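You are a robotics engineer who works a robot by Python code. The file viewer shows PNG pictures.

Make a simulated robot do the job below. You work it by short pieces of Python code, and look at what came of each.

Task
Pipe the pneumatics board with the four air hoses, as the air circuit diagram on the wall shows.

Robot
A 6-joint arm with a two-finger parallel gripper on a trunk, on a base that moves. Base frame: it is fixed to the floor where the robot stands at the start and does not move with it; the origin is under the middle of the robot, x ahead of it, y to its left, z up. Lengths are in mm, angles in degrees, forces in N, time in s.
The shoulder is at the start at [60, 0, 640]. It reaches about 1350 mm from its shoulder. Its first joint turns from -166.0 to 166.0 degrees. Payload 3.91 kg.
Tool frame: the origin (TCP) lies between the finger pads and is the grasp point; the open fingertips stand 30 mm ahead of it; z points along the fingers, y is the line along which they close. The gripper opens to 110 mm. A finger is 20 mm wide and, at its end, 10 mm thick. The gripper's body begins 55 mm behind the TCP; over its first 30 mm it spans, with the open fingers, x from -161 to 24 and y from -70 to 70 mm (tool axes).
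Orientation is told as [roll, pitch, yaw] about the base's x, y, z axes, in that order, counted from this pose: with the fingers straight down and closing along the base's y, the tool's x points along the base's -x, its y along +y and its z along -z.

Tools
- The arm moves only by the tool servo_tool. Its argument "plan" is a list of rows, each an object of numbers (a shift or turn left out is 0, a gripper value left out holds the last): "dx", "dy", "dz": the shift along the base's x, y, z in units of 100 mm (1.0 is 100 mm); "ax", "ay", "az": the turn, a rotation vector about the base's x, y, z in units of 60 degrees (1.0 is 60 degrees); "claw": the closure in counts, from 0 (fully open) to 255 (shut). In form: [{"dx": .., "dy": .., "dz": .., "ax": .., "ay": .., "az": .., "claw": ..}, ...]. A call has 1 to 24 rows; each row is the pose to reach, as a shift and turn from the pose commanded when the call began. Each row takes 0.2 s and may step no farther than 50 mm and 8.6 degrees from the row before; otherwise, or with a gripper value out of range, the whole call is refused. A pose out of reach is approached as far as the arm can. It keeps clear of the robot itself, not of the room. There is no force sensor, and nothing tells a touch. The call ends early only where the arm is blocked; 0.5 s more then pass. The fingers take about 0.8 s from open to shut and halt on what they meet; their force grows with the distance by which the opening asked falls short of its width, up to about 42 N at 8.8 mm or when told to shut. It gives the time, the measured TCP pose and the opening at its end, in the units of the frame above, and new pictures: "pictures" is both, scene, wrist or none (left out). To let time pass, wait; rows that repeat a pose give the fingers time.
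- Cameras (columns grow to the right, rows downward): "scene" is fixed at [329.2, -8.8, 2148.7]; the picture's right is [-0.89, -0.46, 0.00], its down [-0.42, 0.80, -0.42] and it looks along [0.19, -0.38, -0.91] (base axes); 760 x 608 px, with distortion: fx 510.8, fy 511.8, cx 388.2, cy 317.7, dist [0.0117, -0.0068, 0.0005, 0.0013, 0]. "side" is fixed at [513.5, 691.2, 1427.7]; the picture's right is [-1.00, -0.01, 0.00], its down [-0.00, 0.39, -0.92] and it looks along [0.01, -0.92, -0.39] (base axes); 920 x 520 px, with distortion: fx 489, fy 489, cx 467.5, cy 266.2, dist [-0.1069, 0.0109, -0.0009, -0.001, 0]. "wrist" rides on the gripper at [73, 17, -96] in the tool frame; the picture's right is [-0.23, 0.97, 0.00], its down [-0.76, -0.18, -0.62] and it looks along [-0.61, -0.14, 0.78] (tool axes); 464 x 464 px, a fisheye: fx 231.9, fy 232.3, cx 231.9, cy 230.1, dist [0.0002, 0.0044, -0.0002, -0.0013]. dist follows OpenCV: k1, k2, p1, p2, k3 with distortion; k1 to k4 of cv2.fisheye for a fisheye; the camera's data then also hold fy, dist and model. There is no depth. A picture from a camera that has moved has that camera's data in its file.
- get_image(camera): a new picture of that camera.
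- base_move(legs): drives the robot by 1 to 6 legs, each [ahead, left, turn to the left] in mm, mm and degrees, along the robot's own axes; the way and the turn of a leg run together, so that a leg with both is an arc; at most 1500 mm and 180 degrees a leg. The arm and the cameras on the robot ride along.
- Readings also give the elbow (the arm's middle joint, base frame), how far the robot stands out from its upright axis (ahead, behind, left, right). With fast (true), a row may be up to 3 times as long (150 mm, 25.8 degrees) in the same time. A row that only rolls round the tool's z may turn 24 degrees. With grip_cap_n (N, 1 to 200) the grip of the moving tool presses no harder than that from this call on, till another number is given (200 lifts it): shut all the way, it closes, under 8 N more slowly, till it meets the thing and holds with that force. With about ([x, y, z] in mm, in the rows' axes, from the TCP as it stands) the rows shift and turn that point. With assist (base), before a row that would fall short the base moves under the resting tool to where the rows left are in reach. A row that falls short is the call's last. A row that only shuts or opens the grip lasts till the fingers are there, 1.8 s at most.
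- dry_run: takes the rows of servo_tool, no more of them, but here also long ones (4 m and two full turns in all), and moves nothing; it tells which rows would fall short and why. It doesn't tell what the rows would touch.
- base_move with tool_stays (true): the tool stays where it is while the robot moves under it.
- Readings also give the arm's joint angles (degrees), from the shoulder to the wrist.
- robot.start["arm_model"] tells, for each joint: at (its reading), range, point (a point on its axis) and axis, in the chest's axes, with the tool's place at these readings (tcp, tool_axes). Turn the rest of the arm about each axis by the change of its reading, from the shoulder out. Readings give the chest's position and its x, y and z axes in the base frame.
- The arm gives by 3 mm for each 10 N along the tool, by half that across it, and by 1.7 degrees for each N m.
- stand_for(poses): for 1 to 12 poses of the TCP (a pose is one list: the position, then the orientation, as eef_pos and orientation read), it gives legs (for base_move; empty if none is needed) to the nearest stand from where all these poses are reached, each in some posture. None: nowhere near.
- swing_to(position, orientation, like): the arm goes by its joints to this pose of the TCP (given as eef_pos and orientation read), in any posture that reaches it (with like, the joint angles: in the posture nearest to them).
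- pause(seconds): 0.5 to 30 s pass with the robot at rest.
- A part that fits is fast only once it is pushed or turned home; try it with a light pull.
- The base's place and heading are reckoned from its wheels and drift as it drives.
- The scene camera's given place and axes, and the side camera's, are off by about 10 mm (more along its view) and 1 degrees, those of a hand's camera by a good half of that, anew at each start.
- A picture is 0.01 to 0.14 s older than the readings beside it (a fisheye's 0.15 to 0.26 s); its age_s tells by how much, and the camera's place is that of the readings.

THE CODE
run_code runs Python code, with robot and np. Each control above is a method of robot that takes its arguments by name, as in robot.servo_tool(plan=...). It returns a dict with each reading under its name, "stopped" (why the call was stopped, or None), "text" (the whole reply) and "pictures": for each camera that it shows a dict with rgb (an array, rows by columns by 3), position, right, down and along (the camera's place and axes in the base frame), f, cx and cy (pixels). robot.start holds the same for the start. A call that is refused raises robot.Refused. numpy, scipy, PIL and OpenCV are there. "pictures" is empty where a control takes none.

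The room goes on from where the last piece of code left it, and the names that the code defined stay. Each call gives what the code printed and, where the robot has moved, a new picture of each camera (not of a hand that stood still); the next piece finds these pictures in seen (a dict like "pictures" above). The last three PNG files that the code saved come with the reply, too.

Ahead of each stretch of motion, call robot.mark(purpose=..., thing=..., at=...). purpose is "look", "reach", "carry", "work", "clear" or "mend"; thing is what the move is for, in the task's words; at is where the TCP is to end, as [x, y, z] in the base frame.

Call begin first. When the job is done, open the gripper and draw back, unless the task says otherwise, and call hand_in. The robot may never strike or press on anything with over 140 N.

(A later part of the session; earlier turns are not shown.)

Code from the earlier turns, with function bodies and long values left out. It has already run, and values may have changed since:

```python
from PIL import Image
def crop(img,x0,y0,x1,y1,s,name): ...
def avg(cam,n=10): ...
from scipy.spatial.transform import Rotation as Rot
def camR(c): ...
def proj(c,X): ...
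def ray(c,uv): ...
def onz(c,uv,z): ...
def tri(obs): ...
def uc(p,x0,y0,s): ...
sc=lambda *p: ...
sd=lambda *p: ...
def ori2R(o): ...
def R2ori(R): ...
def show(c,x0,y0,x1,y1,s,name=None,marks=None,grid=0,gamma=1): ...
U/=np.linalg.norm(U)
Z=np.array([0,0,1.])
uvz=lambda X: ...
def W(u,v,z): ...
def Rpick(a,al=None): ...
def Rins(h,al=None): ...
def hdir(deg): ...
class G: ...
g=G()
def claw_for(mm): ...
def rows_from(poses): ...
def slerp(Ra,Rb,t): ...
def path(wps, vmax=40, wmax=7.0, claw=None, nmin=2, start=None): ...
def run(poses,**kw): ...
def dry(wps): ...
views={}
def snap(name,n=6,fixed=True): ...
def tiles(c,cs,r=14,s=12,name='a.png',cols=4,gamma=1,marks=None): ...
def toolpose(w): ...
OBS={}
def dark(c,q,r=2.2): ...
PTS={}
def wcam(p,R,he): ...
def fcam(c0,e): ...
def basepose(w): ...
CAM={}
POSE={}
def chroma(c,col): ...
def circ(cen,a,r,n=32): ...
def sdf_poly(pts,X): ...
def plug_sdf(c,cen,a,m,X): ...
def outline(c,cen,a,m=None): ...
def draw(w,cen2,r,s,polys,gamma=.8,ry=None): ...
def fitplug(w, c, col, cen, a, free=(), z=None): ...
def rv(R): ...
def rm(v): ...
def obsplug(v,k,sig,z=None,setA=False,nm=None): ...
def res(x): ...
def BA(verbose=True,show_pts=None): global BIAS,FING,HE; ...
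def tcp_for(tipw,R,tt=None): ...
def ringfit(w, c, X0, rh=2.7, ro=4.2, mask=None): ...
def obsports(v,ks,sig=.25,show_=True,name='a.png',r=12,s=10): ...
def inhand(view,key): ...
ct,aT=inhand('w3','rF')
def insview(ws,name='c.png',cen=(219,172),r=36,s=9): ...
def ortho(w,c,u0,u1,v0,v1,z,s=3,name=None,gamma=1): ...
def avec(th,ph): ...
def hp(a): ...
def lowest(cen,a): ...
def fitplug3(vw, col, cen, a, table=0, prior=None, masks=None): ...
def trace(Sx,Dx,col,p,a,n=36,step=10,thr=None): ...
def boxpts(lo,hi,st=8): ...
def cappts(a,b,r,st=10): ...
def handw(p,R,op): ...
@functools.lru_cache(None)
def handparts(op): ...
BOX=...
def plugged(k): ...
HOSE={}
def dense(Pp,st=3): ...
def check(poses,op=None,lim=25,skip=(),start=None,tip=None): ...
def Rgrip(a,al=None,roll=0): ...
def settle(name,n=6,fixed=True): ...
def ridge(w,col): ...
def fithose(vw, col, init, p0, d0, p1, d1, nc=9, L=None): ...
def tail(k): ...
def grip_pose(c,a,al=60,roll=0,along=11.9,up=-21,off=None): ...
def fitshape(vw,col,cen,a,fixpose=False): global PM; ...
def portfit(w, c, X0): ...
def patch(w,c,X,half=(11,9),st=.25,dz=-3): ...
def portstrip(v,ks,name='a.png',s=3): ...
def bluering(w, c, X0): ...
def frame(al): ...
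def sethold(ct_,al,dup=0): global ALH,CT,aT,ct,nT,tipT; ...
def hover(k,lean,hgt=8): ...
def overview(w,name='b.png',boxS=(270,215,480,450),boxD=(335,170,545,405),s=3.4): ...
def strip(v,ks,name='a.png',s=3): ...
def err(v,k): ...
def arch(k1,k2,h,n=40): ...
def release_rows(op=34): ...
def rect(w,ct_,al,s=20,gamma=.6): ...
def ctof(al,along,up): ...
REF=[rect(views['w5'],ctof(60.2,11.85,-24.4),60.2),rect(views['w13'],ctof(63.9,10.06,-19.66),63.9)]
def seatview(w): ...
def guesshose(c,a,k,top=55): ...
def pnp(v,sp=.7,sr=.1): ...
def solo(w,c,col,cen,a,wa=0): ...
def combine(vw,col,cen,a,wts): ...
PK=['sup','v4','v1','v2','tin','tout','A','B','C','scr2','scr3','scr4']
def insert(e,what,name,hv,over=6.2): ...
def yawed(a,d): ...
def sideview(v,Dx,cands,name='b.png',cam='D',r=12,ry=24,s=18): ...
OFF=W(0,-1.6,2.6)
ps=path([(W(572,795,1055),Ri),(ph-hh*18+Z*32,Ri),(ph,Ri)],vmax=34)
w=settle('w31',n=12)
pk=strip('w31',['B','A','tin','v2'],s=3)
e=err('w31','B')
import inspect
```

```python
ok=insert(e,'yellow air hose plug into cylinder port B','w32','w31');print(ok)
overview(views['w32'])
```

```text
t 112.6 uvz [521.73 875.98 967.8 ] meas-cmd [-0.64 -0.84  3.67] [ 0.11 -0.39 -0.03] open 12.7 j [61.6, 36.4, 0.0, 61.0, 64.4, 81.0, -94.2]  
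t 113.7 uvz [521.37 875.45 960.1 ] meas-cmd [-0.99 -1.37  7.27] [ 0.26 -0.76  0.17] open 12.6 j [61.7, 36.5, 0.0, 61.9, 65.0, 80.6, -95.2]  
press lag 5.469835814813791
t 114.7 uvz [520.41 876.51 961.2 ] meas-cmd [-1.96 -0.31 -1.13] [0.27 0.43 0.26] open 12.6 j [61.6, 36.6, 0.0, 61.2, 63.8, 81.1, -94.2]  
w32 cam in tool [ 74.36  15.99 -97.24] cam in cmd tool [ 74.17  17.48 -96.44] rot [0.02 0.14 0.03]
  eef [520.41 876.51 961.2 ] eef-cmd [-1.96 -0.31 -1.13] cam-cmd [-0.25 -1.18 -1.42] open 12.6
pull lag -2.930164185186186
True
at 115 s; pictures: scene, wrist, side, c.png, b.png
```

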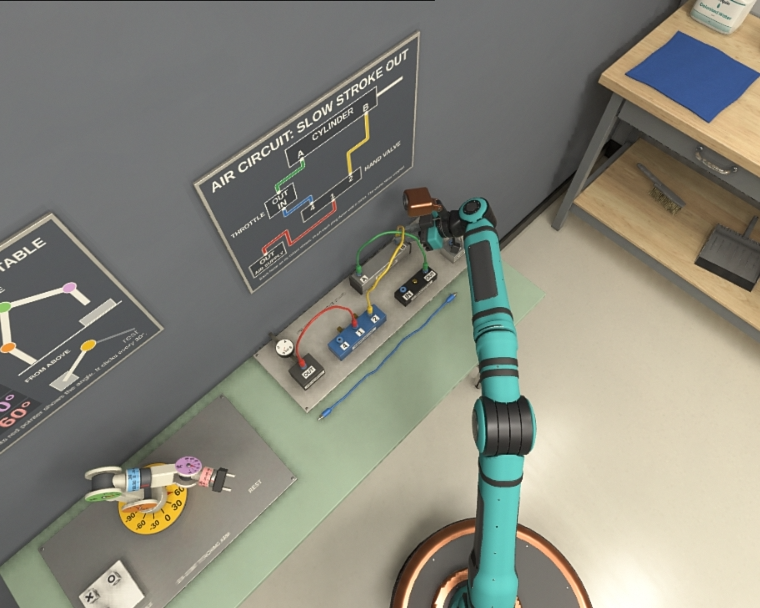

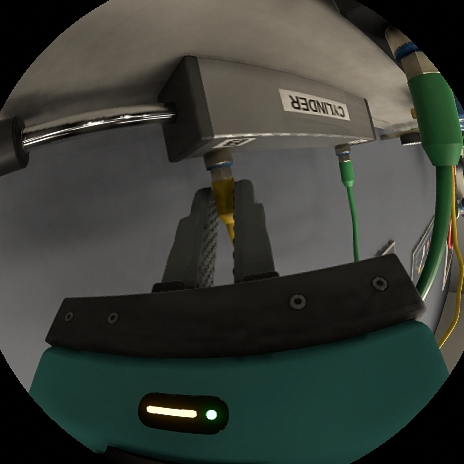

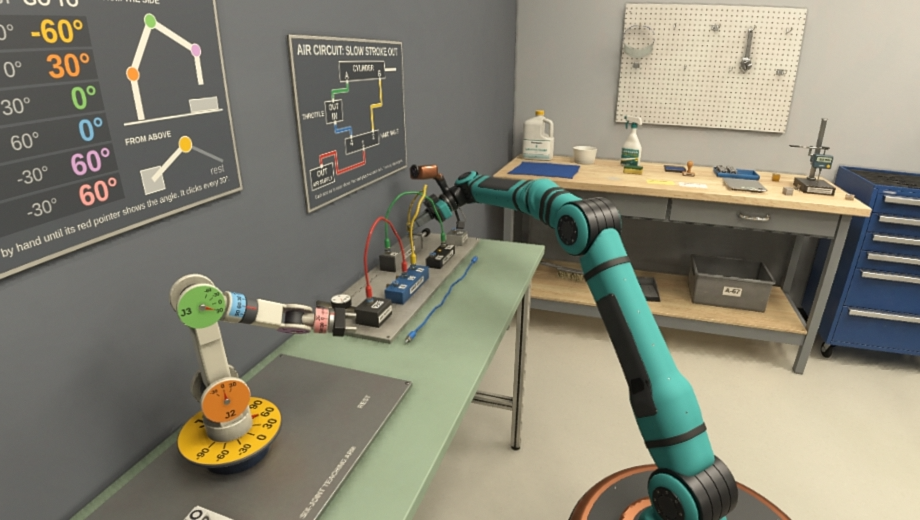

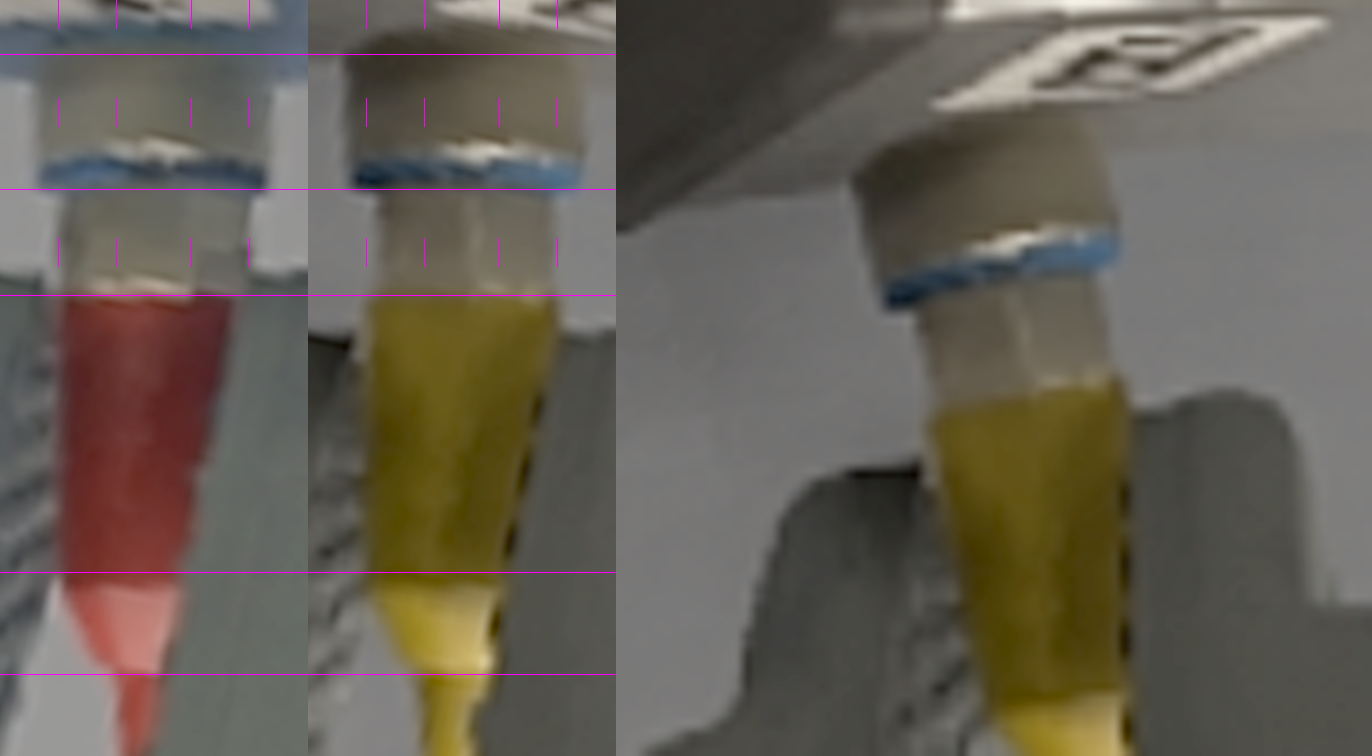

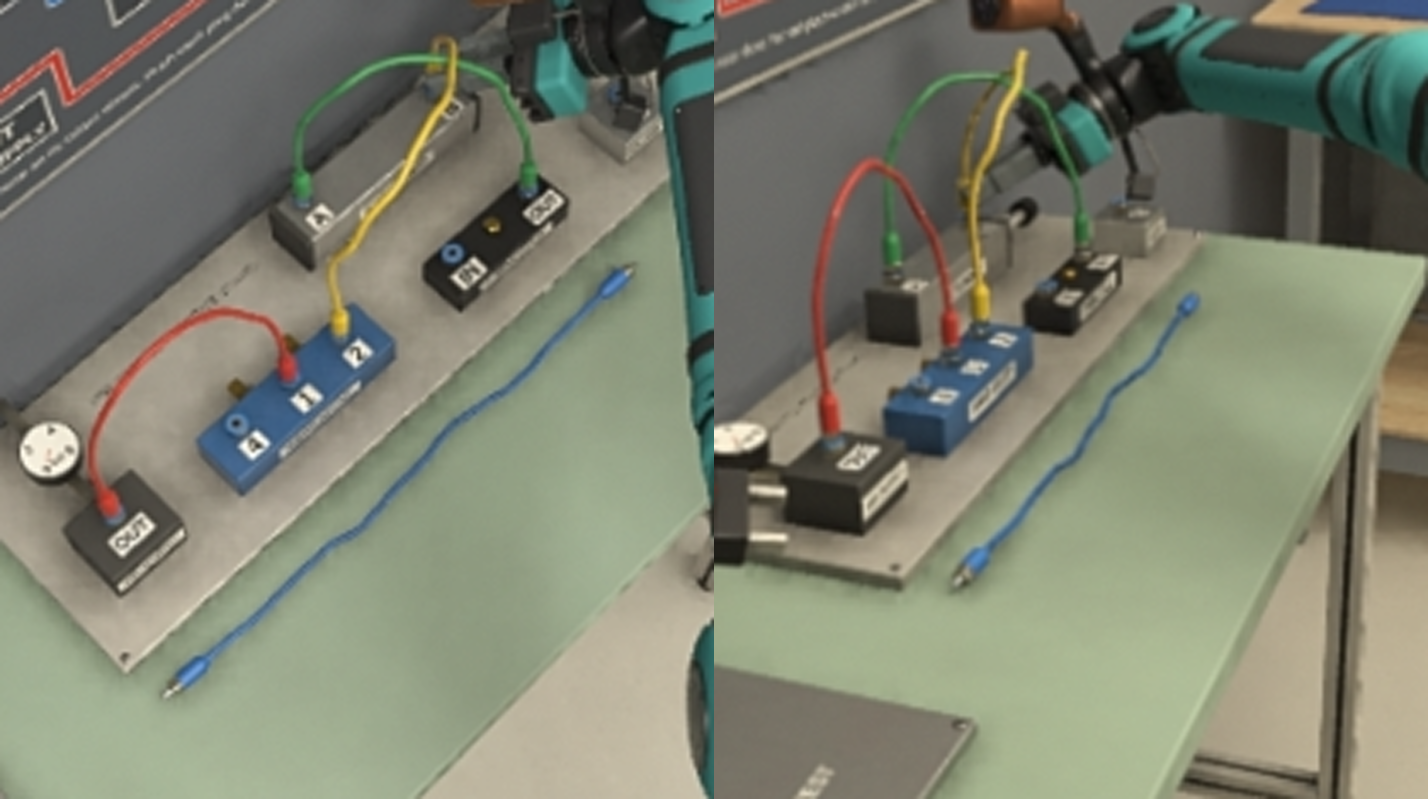

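```python
print(OFF,uvz(OFF))
```

```text
[-1.53  0.48  2.6 ] [ 0.  -1.6  2.6]
at 115 s; pictures: none, as the robot has not moved
```

```python
plugged('B');w=views['w32']
top,rs=tri([(CAM['S'],uc((450,40),270,215,3.4)),(CAM['D'],uc((1021-714,52),335,170,3.4))]);print(uvz(top),rs)
m1,rs=tri([(CAM['S'],uc((415,150),270,215,3.4)),(CAM['D'],uc((998-714,130),335,170,3.4))]);print(uvz(m1),rs)
init=np.array([tail('v2'),tail('v2')+W(10,5,55),m1,top,tail('B')+W(-5,-10,70),tail('B')])
Xy=fithose([(w['S'],CAM['S']),(w['D'],CAM['D'])],'yellow',init,tail('v2'),Z,tail('B'),Z)
print(np.array([uvz(x) for x in Xy[::6]]))
HOSE['yellow']=Xy
def ov(w,Xs):
    Image.fromarray(np.hstack([draw(w['S'],(375,320),105,3.4,[np.vstack([proj(CAM['S'],X),proj(CAM['S'],X)[::-1]]) for X in Xs],gamma=1),draw(w['D'],(430,265),105,3.4,[np.vstack([proj(CAM['D'],X),proj(CAM['D'],X)[::-1]]) for X in Xs],gamma=1)])).save('b.png')
ov(w,[HOSE[k] for k in HOSE])
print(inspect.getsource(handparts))
for k in HOSE: print(k,np.linalg.norm(np.diff(HOSE[k],axis=0),axis=1).sum())
```

```text
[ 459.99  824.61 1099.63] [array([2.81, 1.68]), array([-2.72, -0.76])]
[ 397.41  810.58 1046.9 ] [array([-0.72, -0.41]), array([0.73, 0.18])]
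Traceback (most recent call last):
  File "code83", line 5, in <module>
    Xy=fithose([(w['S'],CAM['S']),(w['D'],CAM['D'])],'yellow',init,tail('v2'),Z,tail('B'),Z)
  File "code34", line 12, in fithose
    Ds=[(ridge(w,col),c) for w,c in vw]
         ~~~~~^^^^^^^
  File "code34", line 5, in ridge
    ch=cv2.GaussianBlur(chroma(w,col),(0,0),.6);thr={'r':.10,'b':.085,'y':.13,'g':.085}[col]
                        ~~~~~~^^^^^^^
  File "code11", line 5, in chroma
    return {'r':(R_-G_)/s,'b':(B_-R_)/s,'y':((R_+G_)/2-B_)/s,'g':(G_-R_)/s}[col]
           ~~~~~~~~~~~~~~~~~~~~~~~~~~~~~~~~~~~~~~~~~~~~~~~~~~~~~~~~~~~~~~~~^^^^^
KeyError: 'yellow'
at 115 s; pictures: none, as the robot has not moved
```

```python
Xy=fithose([(w['S'],CAM['S']),(w['D'],CAM['D'])],'y',init,tail('v2'),Z,tail('B'),Z)
print(np.array([uvz(x) for x in Xy[::6]]))
HOSE['yellow']=Xy
def ov(w,Xs):
    Image.fromarray(np.hstack([draw(w['S'],(375,320),105,3.4,[np.vstack([proj(CAM['S'],X),proj(CAM['S'],X)[::-1]]) for X in Xs],gamma=1),draw(w['D'],(430,265),105,3.4,[np.vstack([proj(CAM['D'],X),proj(CAM['D'],X)[::-1]]) for X in Xs],gamma=1)])).save('b.png')
ov(w,[HOSE[k] for k in HOSE])
for k in HOSE: print(k,np.linalg.norm(np.diff(HOSE[k],axis=0),axis=1).sum())
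```

```text
y length 389.0 top [ 408.71  801.18 1084.17]
[[ 295.19  790.53  951.27]
 [ 295.21  793.14  979.64]
 [ 300.62  795.99 1006.42]
 [ 314.43  795.32 1029.14]
 [ 334.43  792.05 1047.76]
 [ 357.1   790.99 1064.81]
 [ 380.66  794.   1078.54]
 [ 404.74  799.93 1084.13]
 [ 427.78  808.49 1080.64]
 [ 447.45  819.4  1069.51]
 [ 462.19  832.05 1053.4 ]
 [ 473.95  845.04 1034.76]
 [ 484.07  855.72 1013.81]
 [ 493.12  865.16  992.18]
 [ 501.67  884.03  978.02]]
@functools.lru_cache(None)
blue 520.1753898454066
red 353.1335091098462
green 360.7549372242246
yellow 389.2958184750064
at 115 s; pictures: b.png
```

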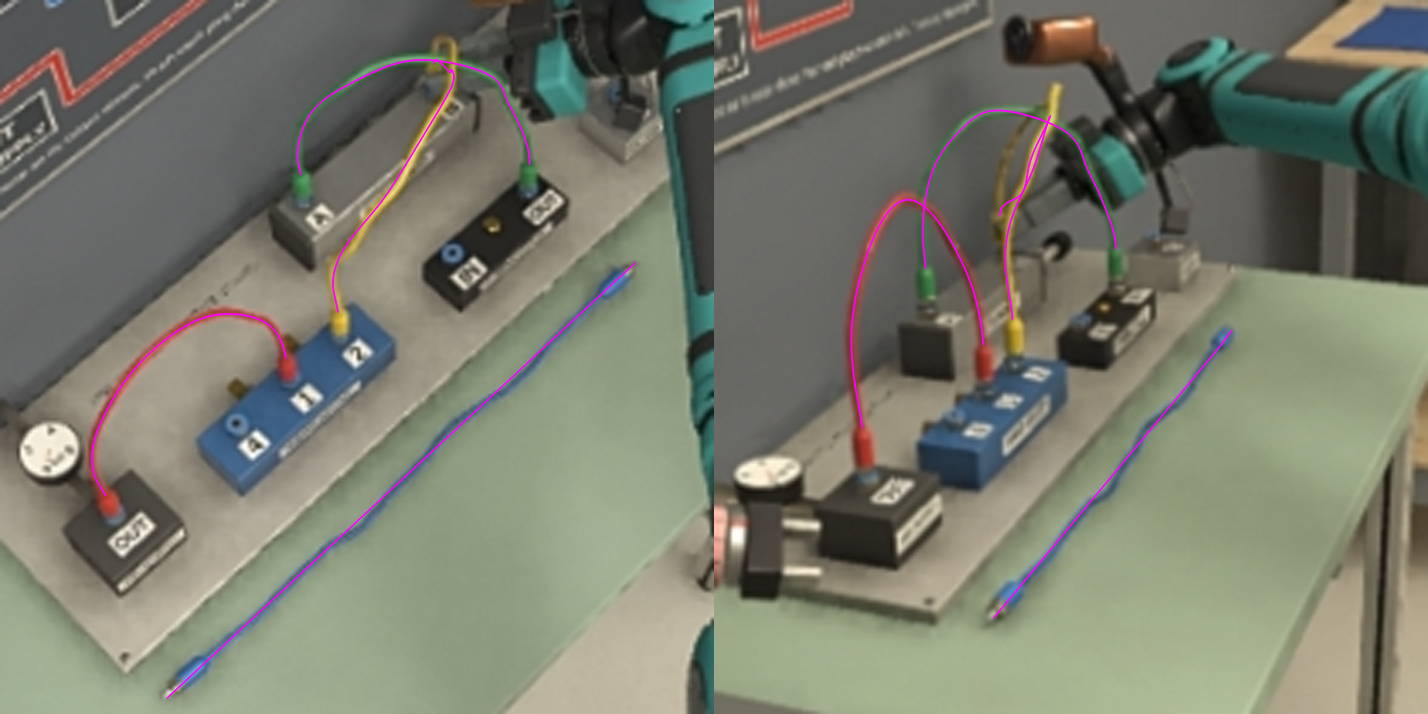

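```python
w=views['w32'];S_=avg('scene',8);D_=avg('side',8)
Image.fromarray(np.hstack([show(S_,350,215,450,325,7),show(D_,385,175,465,285,7)])).save('a.png')
init=np.array([tail('v2'),tail('v2')+W(8,5,50),m1,W(445,825,1090),W(480,855,1110),W(500,885,1080),W(505,900,1020),tail('B')])
Xy=fithose([(S_,CAM['S']),(D_,CAM['D'])],'y',init,tail('v2'),Z,tail('B'),Z,nc=11)
print(np.array([uvz(x) for x in Xy[::6]]))
ov(w,[Xy])
```

```text
y length 519.0 top [ 481.16  825.09 1137.52]
[[ 295.19  790.53  951.27]
 [ 294.55  793.    984.56]
 [ 300.86  794.23 1017.38]
 [ 320.77  791.3  1042.81]
 [ 349.92  790.05 1061.81]
 [ 380.43  794.19 1078.06]
 [ 410.09  798.54 1093.87]
 [ 435.13  808.19 1116.99]
 [ 464.6   820.06 1135.28]
 [ 496.4   829.1  1133.57]
 [ 520.5   836.23 1111.08]
 [ 536.34  846.9  1080.07]
 [ 543.55  861.59 1048.64]
 [ 531.88  869.7  1015.07]
 [ 512.11  883.08  984.92]]
at 115 s; pictures: a.png, b.png
```

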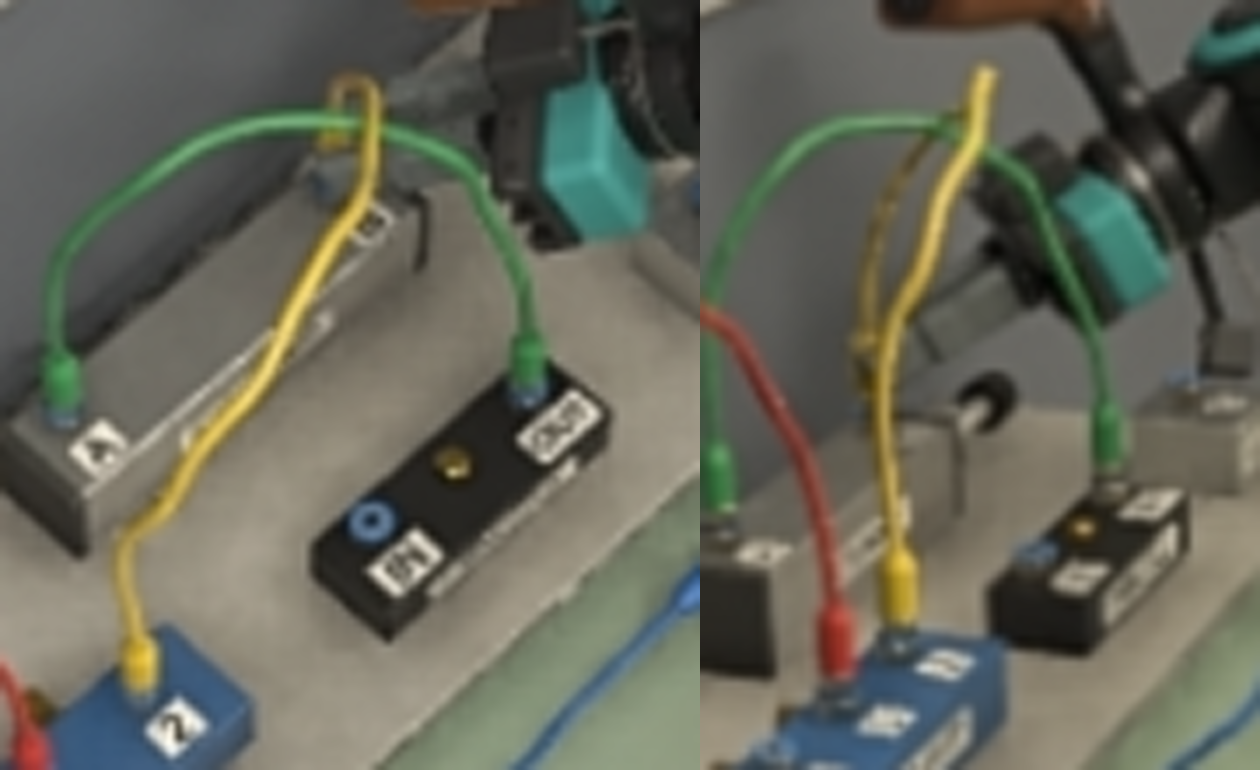

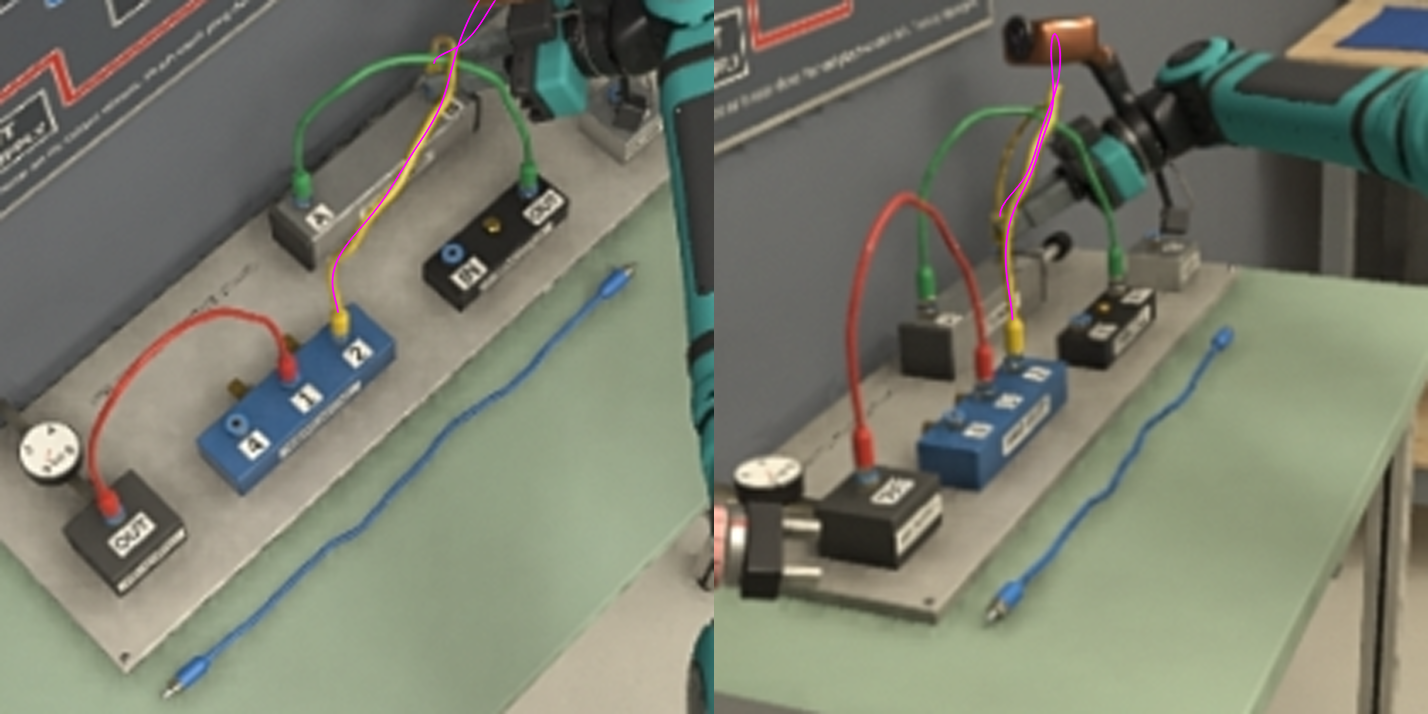

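```python
Xy2=dense(np.vstack([Xy[:37],[W(435,808,1098),W(460,825,1100),W(487,852,1082),W(502,880,1045),W(505,893,1000),tail('B')]]),3);HOSE['yellow']=Xy2
ov(w,[Xy2])
for k,v in views.items():
    if 'pc' in v:
        R=v['Rc'];print(k,uvz(v['pc']).round(1),'z',uvz(R[:,2]).round(2),'x',uvz(R[:,0]).round(2),'open',v['open'],v['j'])
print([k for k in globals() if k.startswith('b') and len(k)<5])
```

```text
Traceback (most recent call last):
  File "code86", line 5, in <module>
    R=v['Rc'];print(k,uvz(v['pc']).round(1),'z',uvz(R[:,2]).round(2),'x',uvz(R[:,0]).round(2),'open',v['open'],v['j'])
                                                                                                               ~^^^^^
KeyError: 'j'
at 115 s; pictures: b.png
```

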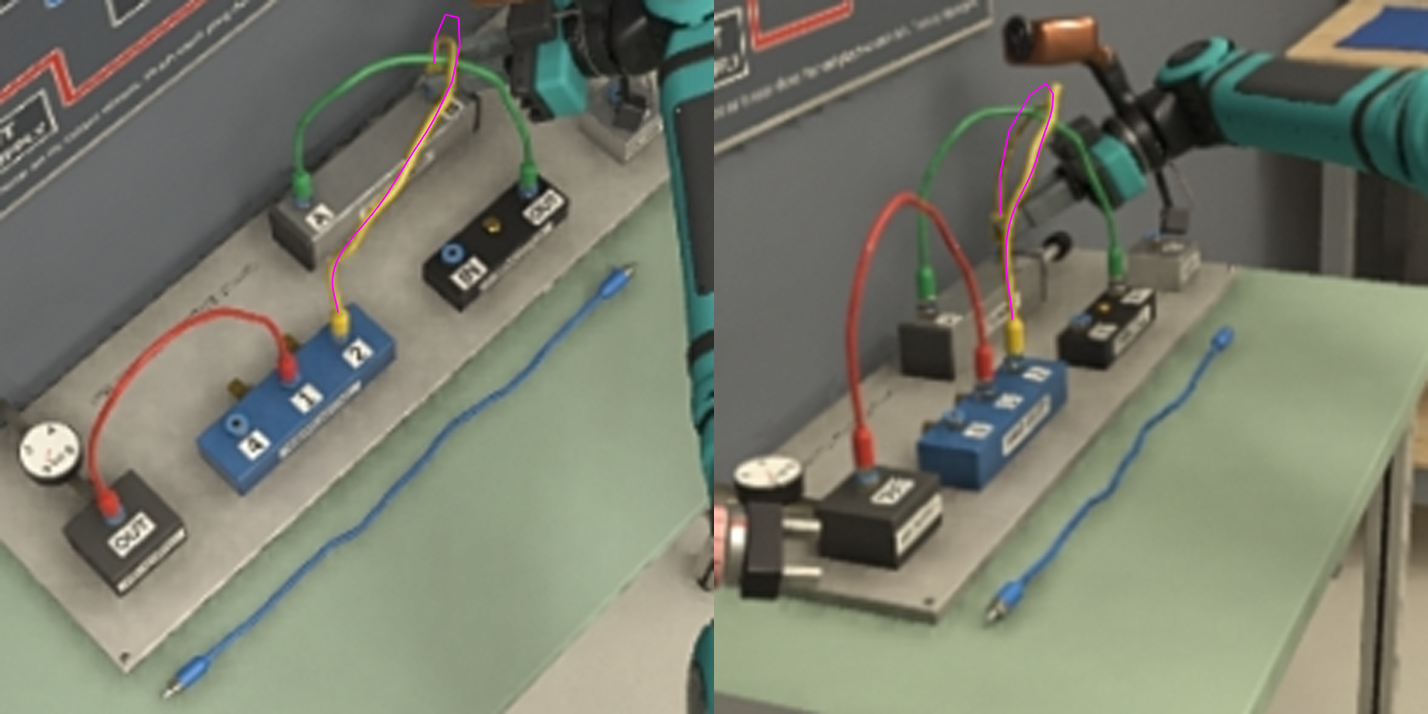

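```python
for k,v in views.items():
    if 'pc' in v:
        R=v['Rc'];print(k,uvz(v['pc']).round(1),'z',uvz(R[:,2]).round(2),'x',uvz(R[:,0]).round(2),'open',v['open'],v.get('j'), 'eef-cmd',uvz(v['p']-v['pc']).round(1))
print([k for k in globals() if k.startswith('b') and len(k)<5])
import linecache
ks=sorted([k for k in linecache.cache if k.startswith('code')],key=lambda s:int(s[4:]) if s[4:].isdigit() else 0)
print(ks[-30:])
```

```text
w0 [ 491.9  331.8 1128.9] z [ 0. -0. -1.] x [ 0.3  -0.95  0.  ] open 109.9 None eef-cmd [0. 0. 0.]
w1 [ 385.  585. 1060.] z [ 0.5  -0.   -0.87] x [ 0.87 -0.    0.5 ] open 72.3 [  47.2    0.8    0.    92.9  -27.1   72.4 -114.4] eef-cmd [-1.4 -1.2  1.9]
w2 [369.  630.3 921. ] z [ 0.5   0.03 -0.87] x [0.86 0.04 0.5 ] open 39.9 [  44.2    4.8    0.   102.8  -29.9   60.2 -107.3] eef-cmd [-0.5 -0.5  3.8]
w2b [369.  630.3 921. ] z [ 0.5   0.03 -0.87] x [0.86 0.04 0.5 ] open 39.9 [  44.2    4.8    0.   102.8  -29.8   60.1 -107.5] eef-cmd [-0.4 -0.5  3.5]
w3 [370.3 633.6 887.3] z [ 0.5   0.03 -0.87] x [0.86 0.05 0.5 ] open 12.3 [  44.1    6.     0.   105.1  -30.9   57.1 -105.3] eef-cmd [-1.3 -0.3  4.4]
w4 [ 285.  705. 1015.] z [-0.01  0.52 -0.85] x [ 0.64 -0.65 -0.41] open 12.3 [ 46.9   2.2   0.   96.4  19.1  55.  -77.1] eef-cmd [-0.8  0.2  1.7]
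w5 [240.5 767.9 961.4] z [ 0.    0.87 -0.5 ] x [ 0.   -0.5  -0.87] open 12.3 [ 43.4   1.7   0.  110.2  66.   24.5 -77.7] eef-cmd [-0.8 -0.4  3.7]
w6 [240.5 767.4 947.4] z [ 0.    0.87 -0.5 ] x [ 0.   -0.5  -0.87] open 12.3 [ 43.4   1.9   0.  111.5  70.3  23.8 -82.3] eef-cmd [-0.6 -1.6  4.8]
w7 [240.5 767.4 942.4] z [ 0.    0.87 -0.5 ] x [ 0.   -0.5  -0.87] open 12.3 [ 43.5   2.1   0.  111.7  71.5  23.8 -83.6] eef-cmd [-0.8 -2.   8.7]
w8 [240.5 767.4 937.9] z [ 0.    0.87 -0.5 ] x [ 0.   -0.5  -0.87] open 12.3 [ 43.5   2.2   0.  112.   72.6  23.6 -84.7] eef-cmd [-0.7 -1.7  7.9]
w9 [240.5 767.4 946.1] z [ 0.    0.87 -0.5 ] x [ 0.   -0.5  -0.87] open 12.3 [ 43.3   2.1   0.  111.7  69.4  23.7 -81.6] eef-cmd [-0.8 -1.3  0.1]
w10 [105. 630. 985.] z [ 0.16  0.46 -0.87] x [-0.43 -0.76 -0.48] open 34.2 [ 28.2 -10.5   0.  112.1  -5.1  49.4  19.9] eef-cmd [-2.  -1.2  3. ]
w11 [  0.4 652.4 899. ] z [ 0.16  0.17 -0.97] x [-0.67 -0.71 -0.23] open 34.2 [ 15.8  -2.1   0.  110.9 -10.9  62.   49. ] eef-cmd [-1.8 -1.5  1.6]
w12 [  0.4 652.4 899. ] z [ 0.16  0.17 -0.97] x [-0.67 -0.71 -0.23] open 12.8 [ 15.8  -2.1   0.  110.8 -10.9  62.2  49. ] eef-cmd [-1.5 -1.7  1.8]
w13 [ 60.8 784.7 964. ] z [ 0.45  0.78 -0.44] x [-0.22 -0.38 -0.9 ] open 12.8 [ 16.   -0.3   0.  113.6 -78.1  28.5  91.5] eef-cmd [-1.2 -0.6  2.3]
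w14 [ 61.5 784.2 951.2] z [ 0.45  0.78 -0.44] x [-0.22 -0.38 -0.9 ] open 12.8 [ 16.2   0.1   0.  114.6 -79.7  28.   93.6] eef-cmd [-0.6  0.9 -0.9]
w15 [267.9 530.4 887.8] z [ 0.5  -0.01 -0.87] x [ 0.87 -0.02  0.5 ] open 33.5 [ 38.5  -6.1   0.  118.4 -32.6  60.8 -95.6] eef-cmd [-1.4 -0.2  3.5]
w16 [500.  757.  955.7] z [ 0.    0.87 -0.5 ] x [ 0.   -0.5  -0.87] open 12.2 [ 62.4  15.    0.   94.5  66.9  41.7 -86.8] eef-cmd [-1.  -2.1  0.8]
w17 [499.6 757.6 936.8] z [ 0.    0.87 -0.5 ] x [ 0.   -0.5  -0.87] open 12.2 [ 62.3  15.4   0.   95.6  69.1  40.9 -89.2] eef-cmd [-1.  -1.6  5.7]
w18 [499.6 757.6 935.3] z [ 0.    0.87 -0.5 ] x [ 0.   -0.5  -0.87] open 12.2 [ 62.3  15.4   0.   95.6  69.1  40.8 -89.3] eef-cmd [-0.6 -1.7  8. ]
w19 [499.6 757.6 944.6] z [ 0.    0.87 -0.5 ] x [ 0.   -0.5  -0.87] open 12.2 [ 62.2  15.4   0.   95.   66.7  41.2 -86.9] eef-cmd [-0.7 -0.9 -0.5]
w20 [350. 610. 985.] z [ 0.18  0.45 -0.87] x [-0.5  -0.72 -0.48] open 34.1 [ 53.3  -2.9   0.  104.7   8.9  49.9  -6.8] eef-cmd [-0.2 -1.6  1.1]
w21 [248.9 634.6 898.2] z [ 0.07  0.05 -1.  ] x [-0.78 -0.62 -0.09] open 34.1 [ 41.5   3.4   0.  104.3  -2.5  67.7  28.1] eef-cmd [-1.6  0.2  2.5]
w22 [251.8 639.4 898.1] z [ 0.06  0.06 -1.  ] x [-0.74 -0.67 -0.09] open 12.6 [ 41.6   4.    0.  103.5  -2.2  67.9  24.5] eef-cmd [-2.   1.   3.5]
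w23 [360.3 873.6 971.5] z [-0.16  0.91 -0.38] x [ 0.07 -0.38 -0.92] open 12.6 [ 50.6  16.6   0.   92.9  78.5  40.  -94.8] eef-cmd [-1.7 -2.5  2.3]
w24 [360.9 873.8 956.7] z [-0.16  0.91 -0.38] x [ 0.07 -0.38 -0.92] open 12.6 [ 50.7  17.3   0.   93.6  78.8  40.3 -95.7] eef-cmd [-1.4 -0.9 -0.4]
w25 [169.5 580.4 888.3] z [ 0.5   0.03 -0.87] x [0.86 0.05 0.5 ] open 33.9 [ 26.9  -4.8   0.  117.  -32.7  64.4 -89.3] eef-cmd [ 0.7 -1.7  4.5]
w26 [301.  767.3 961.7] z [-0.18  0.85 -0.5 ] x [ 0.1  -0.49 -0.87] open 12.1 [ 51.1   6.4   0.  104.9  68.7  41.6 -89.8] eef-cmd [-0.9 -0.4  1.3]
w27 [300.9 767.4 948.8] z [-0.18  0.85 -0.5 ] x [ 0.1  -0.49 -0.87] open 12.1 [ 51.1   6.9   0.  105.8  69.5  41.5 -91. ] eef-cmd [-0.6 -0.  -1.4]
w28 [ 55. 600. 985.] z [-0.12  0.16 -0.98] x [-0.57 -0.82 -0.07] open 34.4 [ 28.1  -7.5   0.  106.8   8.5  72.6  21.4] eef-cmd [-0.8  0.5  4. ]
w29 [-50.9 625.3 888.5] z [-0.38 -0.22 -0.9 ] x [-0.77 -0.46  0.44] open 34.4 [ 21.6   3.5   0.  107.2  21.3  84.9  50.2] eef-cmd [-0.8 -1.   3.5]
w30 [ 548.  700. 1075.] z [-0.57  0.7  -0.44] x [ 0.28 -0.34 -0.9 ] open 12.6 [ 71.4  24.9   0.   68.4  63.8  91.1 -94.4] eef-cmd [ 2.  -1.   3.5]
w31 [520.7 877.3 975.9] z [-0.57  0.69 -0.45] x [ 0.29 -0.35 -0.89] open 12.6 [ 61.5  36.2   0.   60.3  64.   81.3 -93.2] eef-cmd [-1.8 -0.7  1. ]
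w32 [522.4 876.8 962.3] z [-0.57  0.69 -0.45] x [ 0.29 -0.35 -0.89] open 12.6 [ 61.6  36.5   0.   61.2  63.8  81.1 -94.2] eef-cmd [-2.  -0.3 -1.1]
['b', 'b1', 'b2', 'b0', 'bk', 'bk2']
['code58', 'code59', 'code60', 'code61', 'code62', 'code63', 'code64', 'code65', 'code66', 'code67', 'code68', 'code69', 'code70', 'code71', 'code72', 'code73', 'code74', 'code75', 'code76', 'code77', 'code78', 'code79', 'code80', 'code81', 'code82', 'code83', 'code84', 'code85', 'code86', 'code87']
at 115 s; pictures: none, as the robot has not moved
```

```python
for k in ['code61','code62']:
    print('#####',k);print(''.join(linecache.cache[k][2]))
print({k:uvz(v) for k,v in PTS.items()})
print([(k,np.round(v[0],1)) for k,v in OBS.items() if k[1] in('bF','bN','tin','v4')])
print(REF[0].shape,len(REF))
```

```text
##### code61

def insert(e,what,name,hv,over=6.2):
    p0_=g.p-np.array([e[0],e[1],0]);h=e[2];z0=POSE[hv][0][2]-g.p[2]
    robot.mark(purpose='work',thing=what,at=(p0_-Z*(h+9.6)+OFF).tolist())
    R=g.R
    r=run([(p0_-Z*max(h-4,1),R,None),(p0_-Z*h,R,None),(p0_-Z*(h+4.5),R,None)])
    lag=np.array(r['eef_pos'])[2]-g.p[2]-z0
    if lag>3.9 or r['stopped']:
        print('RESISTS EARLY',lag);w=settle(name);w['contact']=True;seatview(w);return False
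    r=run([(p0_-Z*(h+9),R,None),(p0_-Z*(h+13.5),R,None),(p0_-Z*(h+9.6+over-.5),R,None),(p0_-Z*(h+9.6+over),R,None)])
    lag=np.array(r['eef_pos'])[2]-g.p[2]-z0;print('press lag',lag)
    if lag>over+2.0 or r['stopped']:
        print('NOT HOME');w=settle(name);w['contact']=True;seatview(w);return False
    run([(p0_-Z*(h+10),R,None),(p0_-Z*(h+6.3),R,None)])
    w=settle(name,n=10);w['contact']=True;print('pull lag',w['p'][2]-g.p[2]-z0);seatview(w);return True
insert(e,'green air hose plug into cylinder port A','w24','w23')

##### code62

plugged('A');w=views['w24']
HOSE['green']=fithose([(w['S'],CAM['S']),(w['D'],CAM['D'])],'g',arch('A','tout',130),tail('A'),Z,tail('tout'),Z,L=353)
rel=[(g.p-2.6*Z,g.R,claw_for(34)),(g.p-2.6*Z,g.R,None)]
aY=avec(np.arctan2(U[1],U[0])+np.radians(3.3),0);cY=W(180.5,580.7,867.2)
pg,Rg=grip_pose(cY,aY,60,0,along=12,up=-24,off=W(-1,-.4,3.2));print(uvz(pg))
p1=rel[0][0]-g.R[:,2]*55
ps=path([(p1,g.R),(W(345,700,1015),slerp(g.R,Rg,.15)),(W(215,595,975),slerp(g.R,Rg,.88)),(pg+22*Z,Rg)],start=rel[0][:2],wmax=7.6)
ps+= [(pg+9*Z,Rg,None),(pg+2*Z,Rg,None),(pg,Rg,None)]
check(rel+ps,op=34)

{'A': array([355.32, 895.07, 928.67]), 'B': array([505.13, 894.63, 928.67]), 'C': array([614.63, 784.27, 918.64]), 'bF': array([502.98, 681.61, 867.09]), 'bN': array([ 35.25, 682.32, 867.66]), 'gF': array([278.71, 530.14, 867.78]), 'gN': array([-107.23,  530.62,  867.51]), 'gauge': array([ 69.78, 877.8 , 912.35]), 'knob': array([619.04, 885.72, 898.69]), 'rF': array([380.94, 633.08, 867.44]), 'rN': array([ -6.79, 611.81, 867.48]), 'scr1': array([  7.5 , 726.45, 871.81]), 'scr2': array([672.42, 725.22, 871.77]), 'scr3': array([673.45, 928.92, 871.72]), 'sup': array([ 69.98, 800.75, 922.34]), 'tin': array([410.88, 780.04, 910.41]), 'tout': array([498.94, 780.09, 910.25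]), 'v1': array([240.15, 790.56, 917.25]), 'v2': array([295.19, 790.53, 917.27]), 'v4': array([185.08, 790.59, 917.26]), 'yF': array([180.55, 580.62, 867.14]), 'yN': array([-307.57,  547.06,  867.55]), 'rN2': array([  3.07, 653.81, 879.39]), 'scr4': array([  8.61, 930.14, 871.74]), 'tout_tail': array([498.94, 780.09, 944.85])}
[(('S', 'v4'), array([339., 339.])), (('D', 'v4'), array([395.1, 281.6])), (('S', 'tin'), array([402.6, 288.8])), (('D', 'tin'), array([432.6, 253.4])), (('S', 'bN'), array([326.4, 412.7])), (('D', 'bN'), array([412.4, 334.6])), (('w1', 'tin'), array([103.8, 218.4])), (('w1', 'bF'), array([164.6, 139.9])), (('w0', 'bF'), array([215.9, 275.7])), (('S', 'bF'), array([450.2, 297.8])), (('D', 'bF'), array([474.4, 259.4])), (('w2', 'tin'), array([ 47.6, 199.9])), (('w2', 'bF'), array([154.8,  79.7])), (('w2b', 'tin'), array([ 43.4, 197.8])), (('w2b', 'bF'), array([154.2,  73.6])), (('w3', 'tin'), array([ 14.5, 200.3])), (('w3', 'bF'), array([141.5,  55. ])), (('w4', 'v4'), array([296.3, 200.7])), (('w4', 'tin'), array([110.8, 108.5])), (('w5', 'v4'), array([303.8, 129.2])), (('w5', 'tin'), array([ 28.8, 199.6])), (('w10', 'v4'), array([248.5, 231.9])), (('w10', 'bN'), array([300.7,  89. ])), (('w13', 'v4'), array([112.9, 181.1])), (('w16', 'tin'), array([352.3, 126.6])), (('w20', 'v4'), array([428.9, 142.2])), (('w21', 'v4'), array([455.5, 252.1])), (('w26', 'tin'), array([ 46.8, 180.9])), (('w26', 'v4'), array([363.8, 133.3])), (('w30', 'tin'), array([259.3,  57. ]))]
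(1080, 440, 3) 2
at 115 s; pictures: none, as the robot has not moved
```

```python
th0=np.arctan2(U[1],U[0]);aB=avec(th0,0);cB=PTS['bF'].copy();cB[2]=867.2
T=[]
for v in views:
    if v in CAM and v.startswith('w'):
        c=CAM[v];d=cB-c['position'];q=proj(c,cB)[0]
        ang=np.degrees(np.arccos(d@c['along']/np.linalg.norm(d)))
        if ang<56:
            try:
                c_,a_,m,e_=fitplug(views[v],c,'b',cB,aB);print(v,np.linalg.norm(d).round(),q.round(),uvz(c_),hp(a_),round(e_,3))
                T.append(draw(views[v],q,24,6,outline(c,c_,a_)))
            except Exception as ex: print(v,'fail',ex)
for nm,im in (('S',S_),('D',D_)):
    c_,a_,m,e_=fitplug(im,CAM[nm],'b',cB,aB);print(nm,uvz(c_),hp(a_),round(e_,3));T.append(draw(im,proj(CAM[nm],cB)[0],12,12,outline(CAM[nm],cB,aB)))
while len(T)%5: T.append(np.zeros_like(T[0]))
Image.fromarray(np.vstack([np.hstack(T[i:i+5]) for i in range(0,len(T),5)])).save('a.png')
```

```text
w0 552.0 [216. 276.] [503.53 681.4  867.2 ] (-0.6, -0.0) 0.061
w1 348.0 [164. 140.] [502.76 681.51 867.2 ] (-0.4, -0.0) 0.074
w2 228.0 [155.  80.] [502.92 681.63 867.2 ] (-0.0, -0.0) 0.083
w2b 222.0 [154.  73.] [502.56 681.59 867.2 ] (-0.1, -0.0) 0.079
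w3 196.0 [141.  55.] [502.73 681.55 867.2 ] (-0.0, -0.0) 0.084
w10 512.0 [ 88. 258.] [504.76 681.75 867.2 ] (0.6, -0.0) 0.05
w11 596.0 [123. 335.] [671.55 685.33 867.2 ] (-60.1, -0.0) 0.534
w12 596.0 [123. 335.] [485.   656.05 867.2 ] (-57.8, -0.0) 0.529
w14 522.0 [  7. 212.] [498.04 681.92 867.2 ] (0.4, -0.0) 0.057
w20 320.0 [169. 207.] [503.71 681.26 867.2 ] (4.3, -0.0) 0.106
w21 359.0 [184. 337.] [491.52 671.68 867.2 ] (19.7, -0.0) 0.57
w22 355.0 [170. 334.] [497.97 658.39 867.2 ] (-54.5, -0.0) 0.517
w28 557.0 [110. 342.] [473.3  657.91 867.2 ] (-24.9, -0.0) 0.609
S [502.39 681.33 867.2 ] (-0.3, -0.0) 0.074
D [503.91 682.8  867.2 ] (-0.6, -0.0) 0.037
at 115 s; pictures: a.png
```

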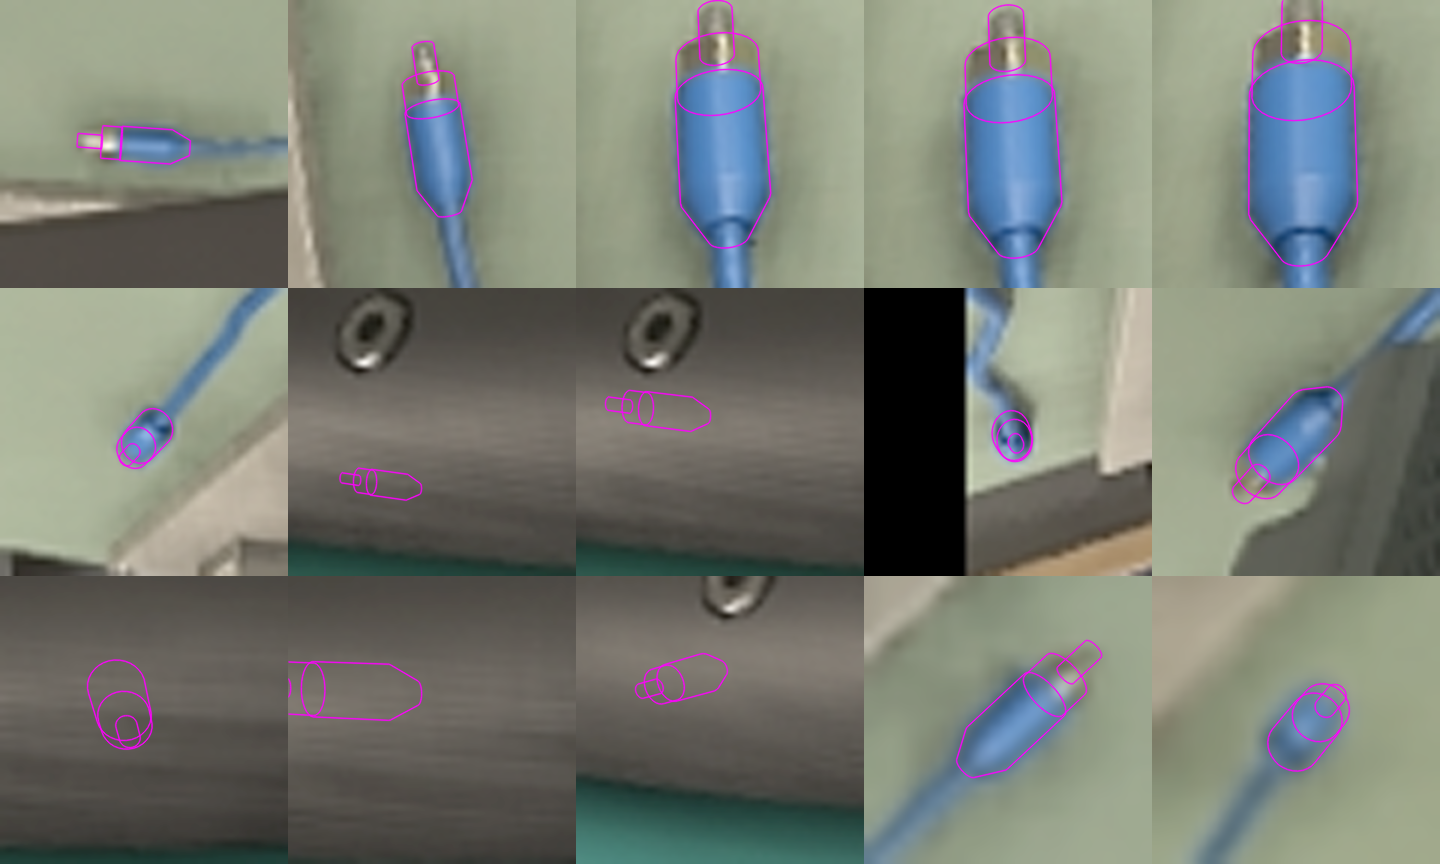

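```python
cB=W(502.7,681.5,867.2)
rel=[(g.p-2.9*Z,g.R,claw_for(30)),(g.p-2.9*Z,g.R,None)]
pg,Rg=grip_pose(cB,aB,60,0,along=12,up=-24,off=W(-.8,-.6,3.2));print(uvz(pg))
p1=rel[0][0]-g.R[:,2]*50+3*Z;Ra=g.R.copy()
print('rot',np.degrees(Rot.from_matrix(Rg@Ra.T).magnitude()))
ps=path([(p1,Ra),(W(590,765,1020),slerp(Ra,Rg,.04)),(W(570,690,1025),slerp(Ra,Rg,.3)),(W(515,665,985),slerp(Ra,Rg,.85)),(pg+22*Z,Rg)],start=rel[0][:2],wmax=7.6)
ps=[(p,R,claw_for(34) if i==6 else None) for i,(p,R,c) in enumerate(ps)]
ps+= [(pg+9*Z,Rg,None),(pg+2*Z,Rg,None),(pg,Rg,None)]
check(rel+ps,lim=30)
for p,R,c in ps: print(uvz(p).round(),end=' ')
dry([(p,R) for p,R,c in ps[1::2]])
```

```text
[491.5 682.1 888. ]
rot 103.2411780657841
rows 23 near: [((-0.5, 22), ('finger', 'table')), ((3.4, 2), ('finger', 'plug_B')), ((10.3, 22), ('finger', 'board')), ((10.8, 0), ('body', 'green')), ((11.4, 2), ('finger', 'yellow')), ((12.3, 0), ('finger', 'p_B')), ((13.2, 22), ('finger', 'blue')), ((13.5, 1), ('cam', 'p_C')), ((13.7, 0), ('cam', 'clamp')), ((14.8, 22), ('orange', 'blue')), ((15.1, 1), ('orange', 'yellow')), ((20.5, 0), ('finger', 'cyl')), ((21.5, 22), ('orange', 'table')), ((21.9, 1), ('body', 'plug_tout')), ((23.4, 0), ('finger', 'wall')), ((23.5, 22), ('orange', 'board')), ((26.4, 22), ('body', 'throttle'))]
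[535. 863. 971.] [556. 835. 989.] [ 575.  804. 1006.] [ 590.  770. 1019.] [ 587.  735. 1023.] [ 581.  712. 1024.] [ 574.  696. 1025.] [ 568.  688. 1025.] [ 562.  683. 1024.] [ 556.  678. 1022.] [ 550.  674. 1018.] [ 542.  670. 1013.] [ 534.  667. 1006.] [526. 666. 997.] [517. 665. 987.] [506. 669. 964.] [496. 678. 927.] [492. 682. 910.] [492. 682. 897.] [492. 682. 890.] [492. 682. 888.] every row is in reach
at 115 s; pictures: scene, wrist, side
```

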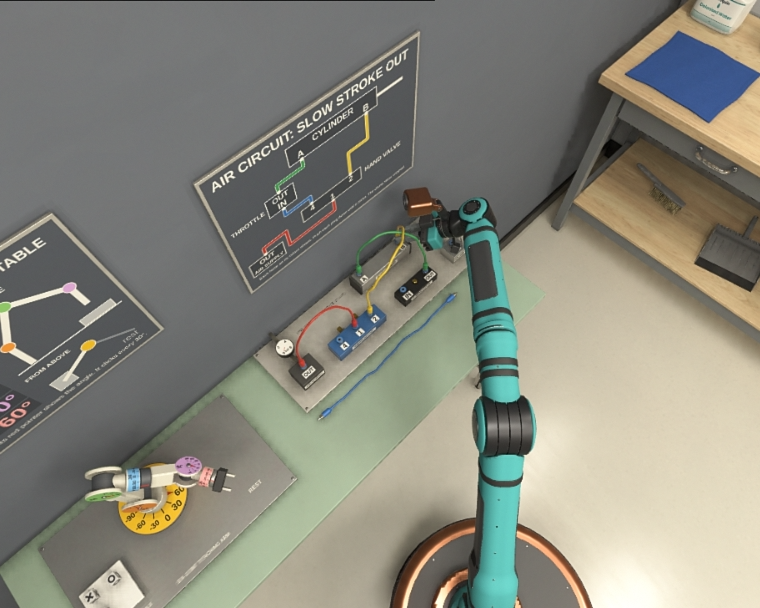

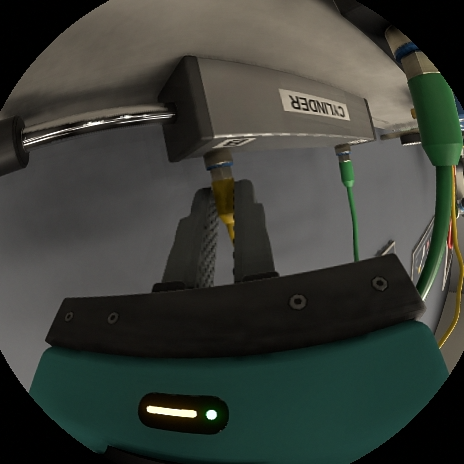

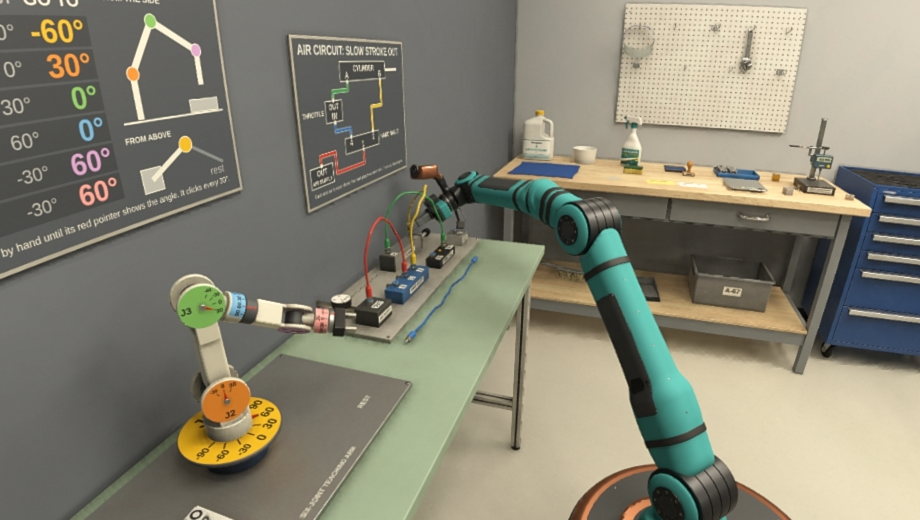

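```python
for i in (-1,-2,-3): ps[i]=(ps[i][0]+.2*Z,)+ps[i][1:]
robot.mark(purpose='clear',thing='yellow air hose plug in cylinder port B',at=ps[2][0].tolist())
run(rel+ps[:3])
robot.mark(purpose='reach',thing='blue air hose, right plug',at=pg.tolist())
run(ps[3:])
w=settle('w33',n=10);w['contact']=True
overview(w)
at,nt=frame(60)
c_,a_,m,e=fitplug(w,CAM['w33'],'b',cB,aB);pT,RT=POSE['w33'];cT=RT.T@(c_-pT);print(uvz(c_),hp(a_),e,cT,cT@at,cT@nt)
Image.fromarray(np.hstack([rect(views['w25'],ctof(60,12.1,-24.4),60),rect(w,cT,60)])).save('c.png')
```

```text
t 116.9 uvz [ 574.07  803.55 1008.6 ] meas-cmd [-1.16 -0.65  2.59] [-0.03  0.03 -0.06] open 30.5 j [67.0, 35.0, 0.0, 58.9, 62.8, 87.2, -93.6]  
t 120.8 uvz [490.9  681.68 890.7 ] meas-cmd [-0.6  -0.42  2.5 ] [ 0.   -0.    0.16] open 33.7 j [50.6, 15.8, 0.0, 92.3, -29.5, 57.8, -110.3]  
w33 cam in tool [ 73.13  18.53 -95.65] cam in cmd tool [ 73.82  18.93 -98.14] rot [-0.02  0.08 -0.06]
  eef [490.8  681.65 890.7 ] eef-cmd [-0.7  -0.45  2.5 ] cam-cmd [-0.62 -2.05  2.28] open 33.7
[502.82 681.82 867.2 ] (-0.2, -0.0) 0.11189683900645903 [-1.33 -0.39 26.33] 12.01078328015999 -23.463942338849296
at 121 s; pictures: scene, wrist, side, b.png, c.png
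```

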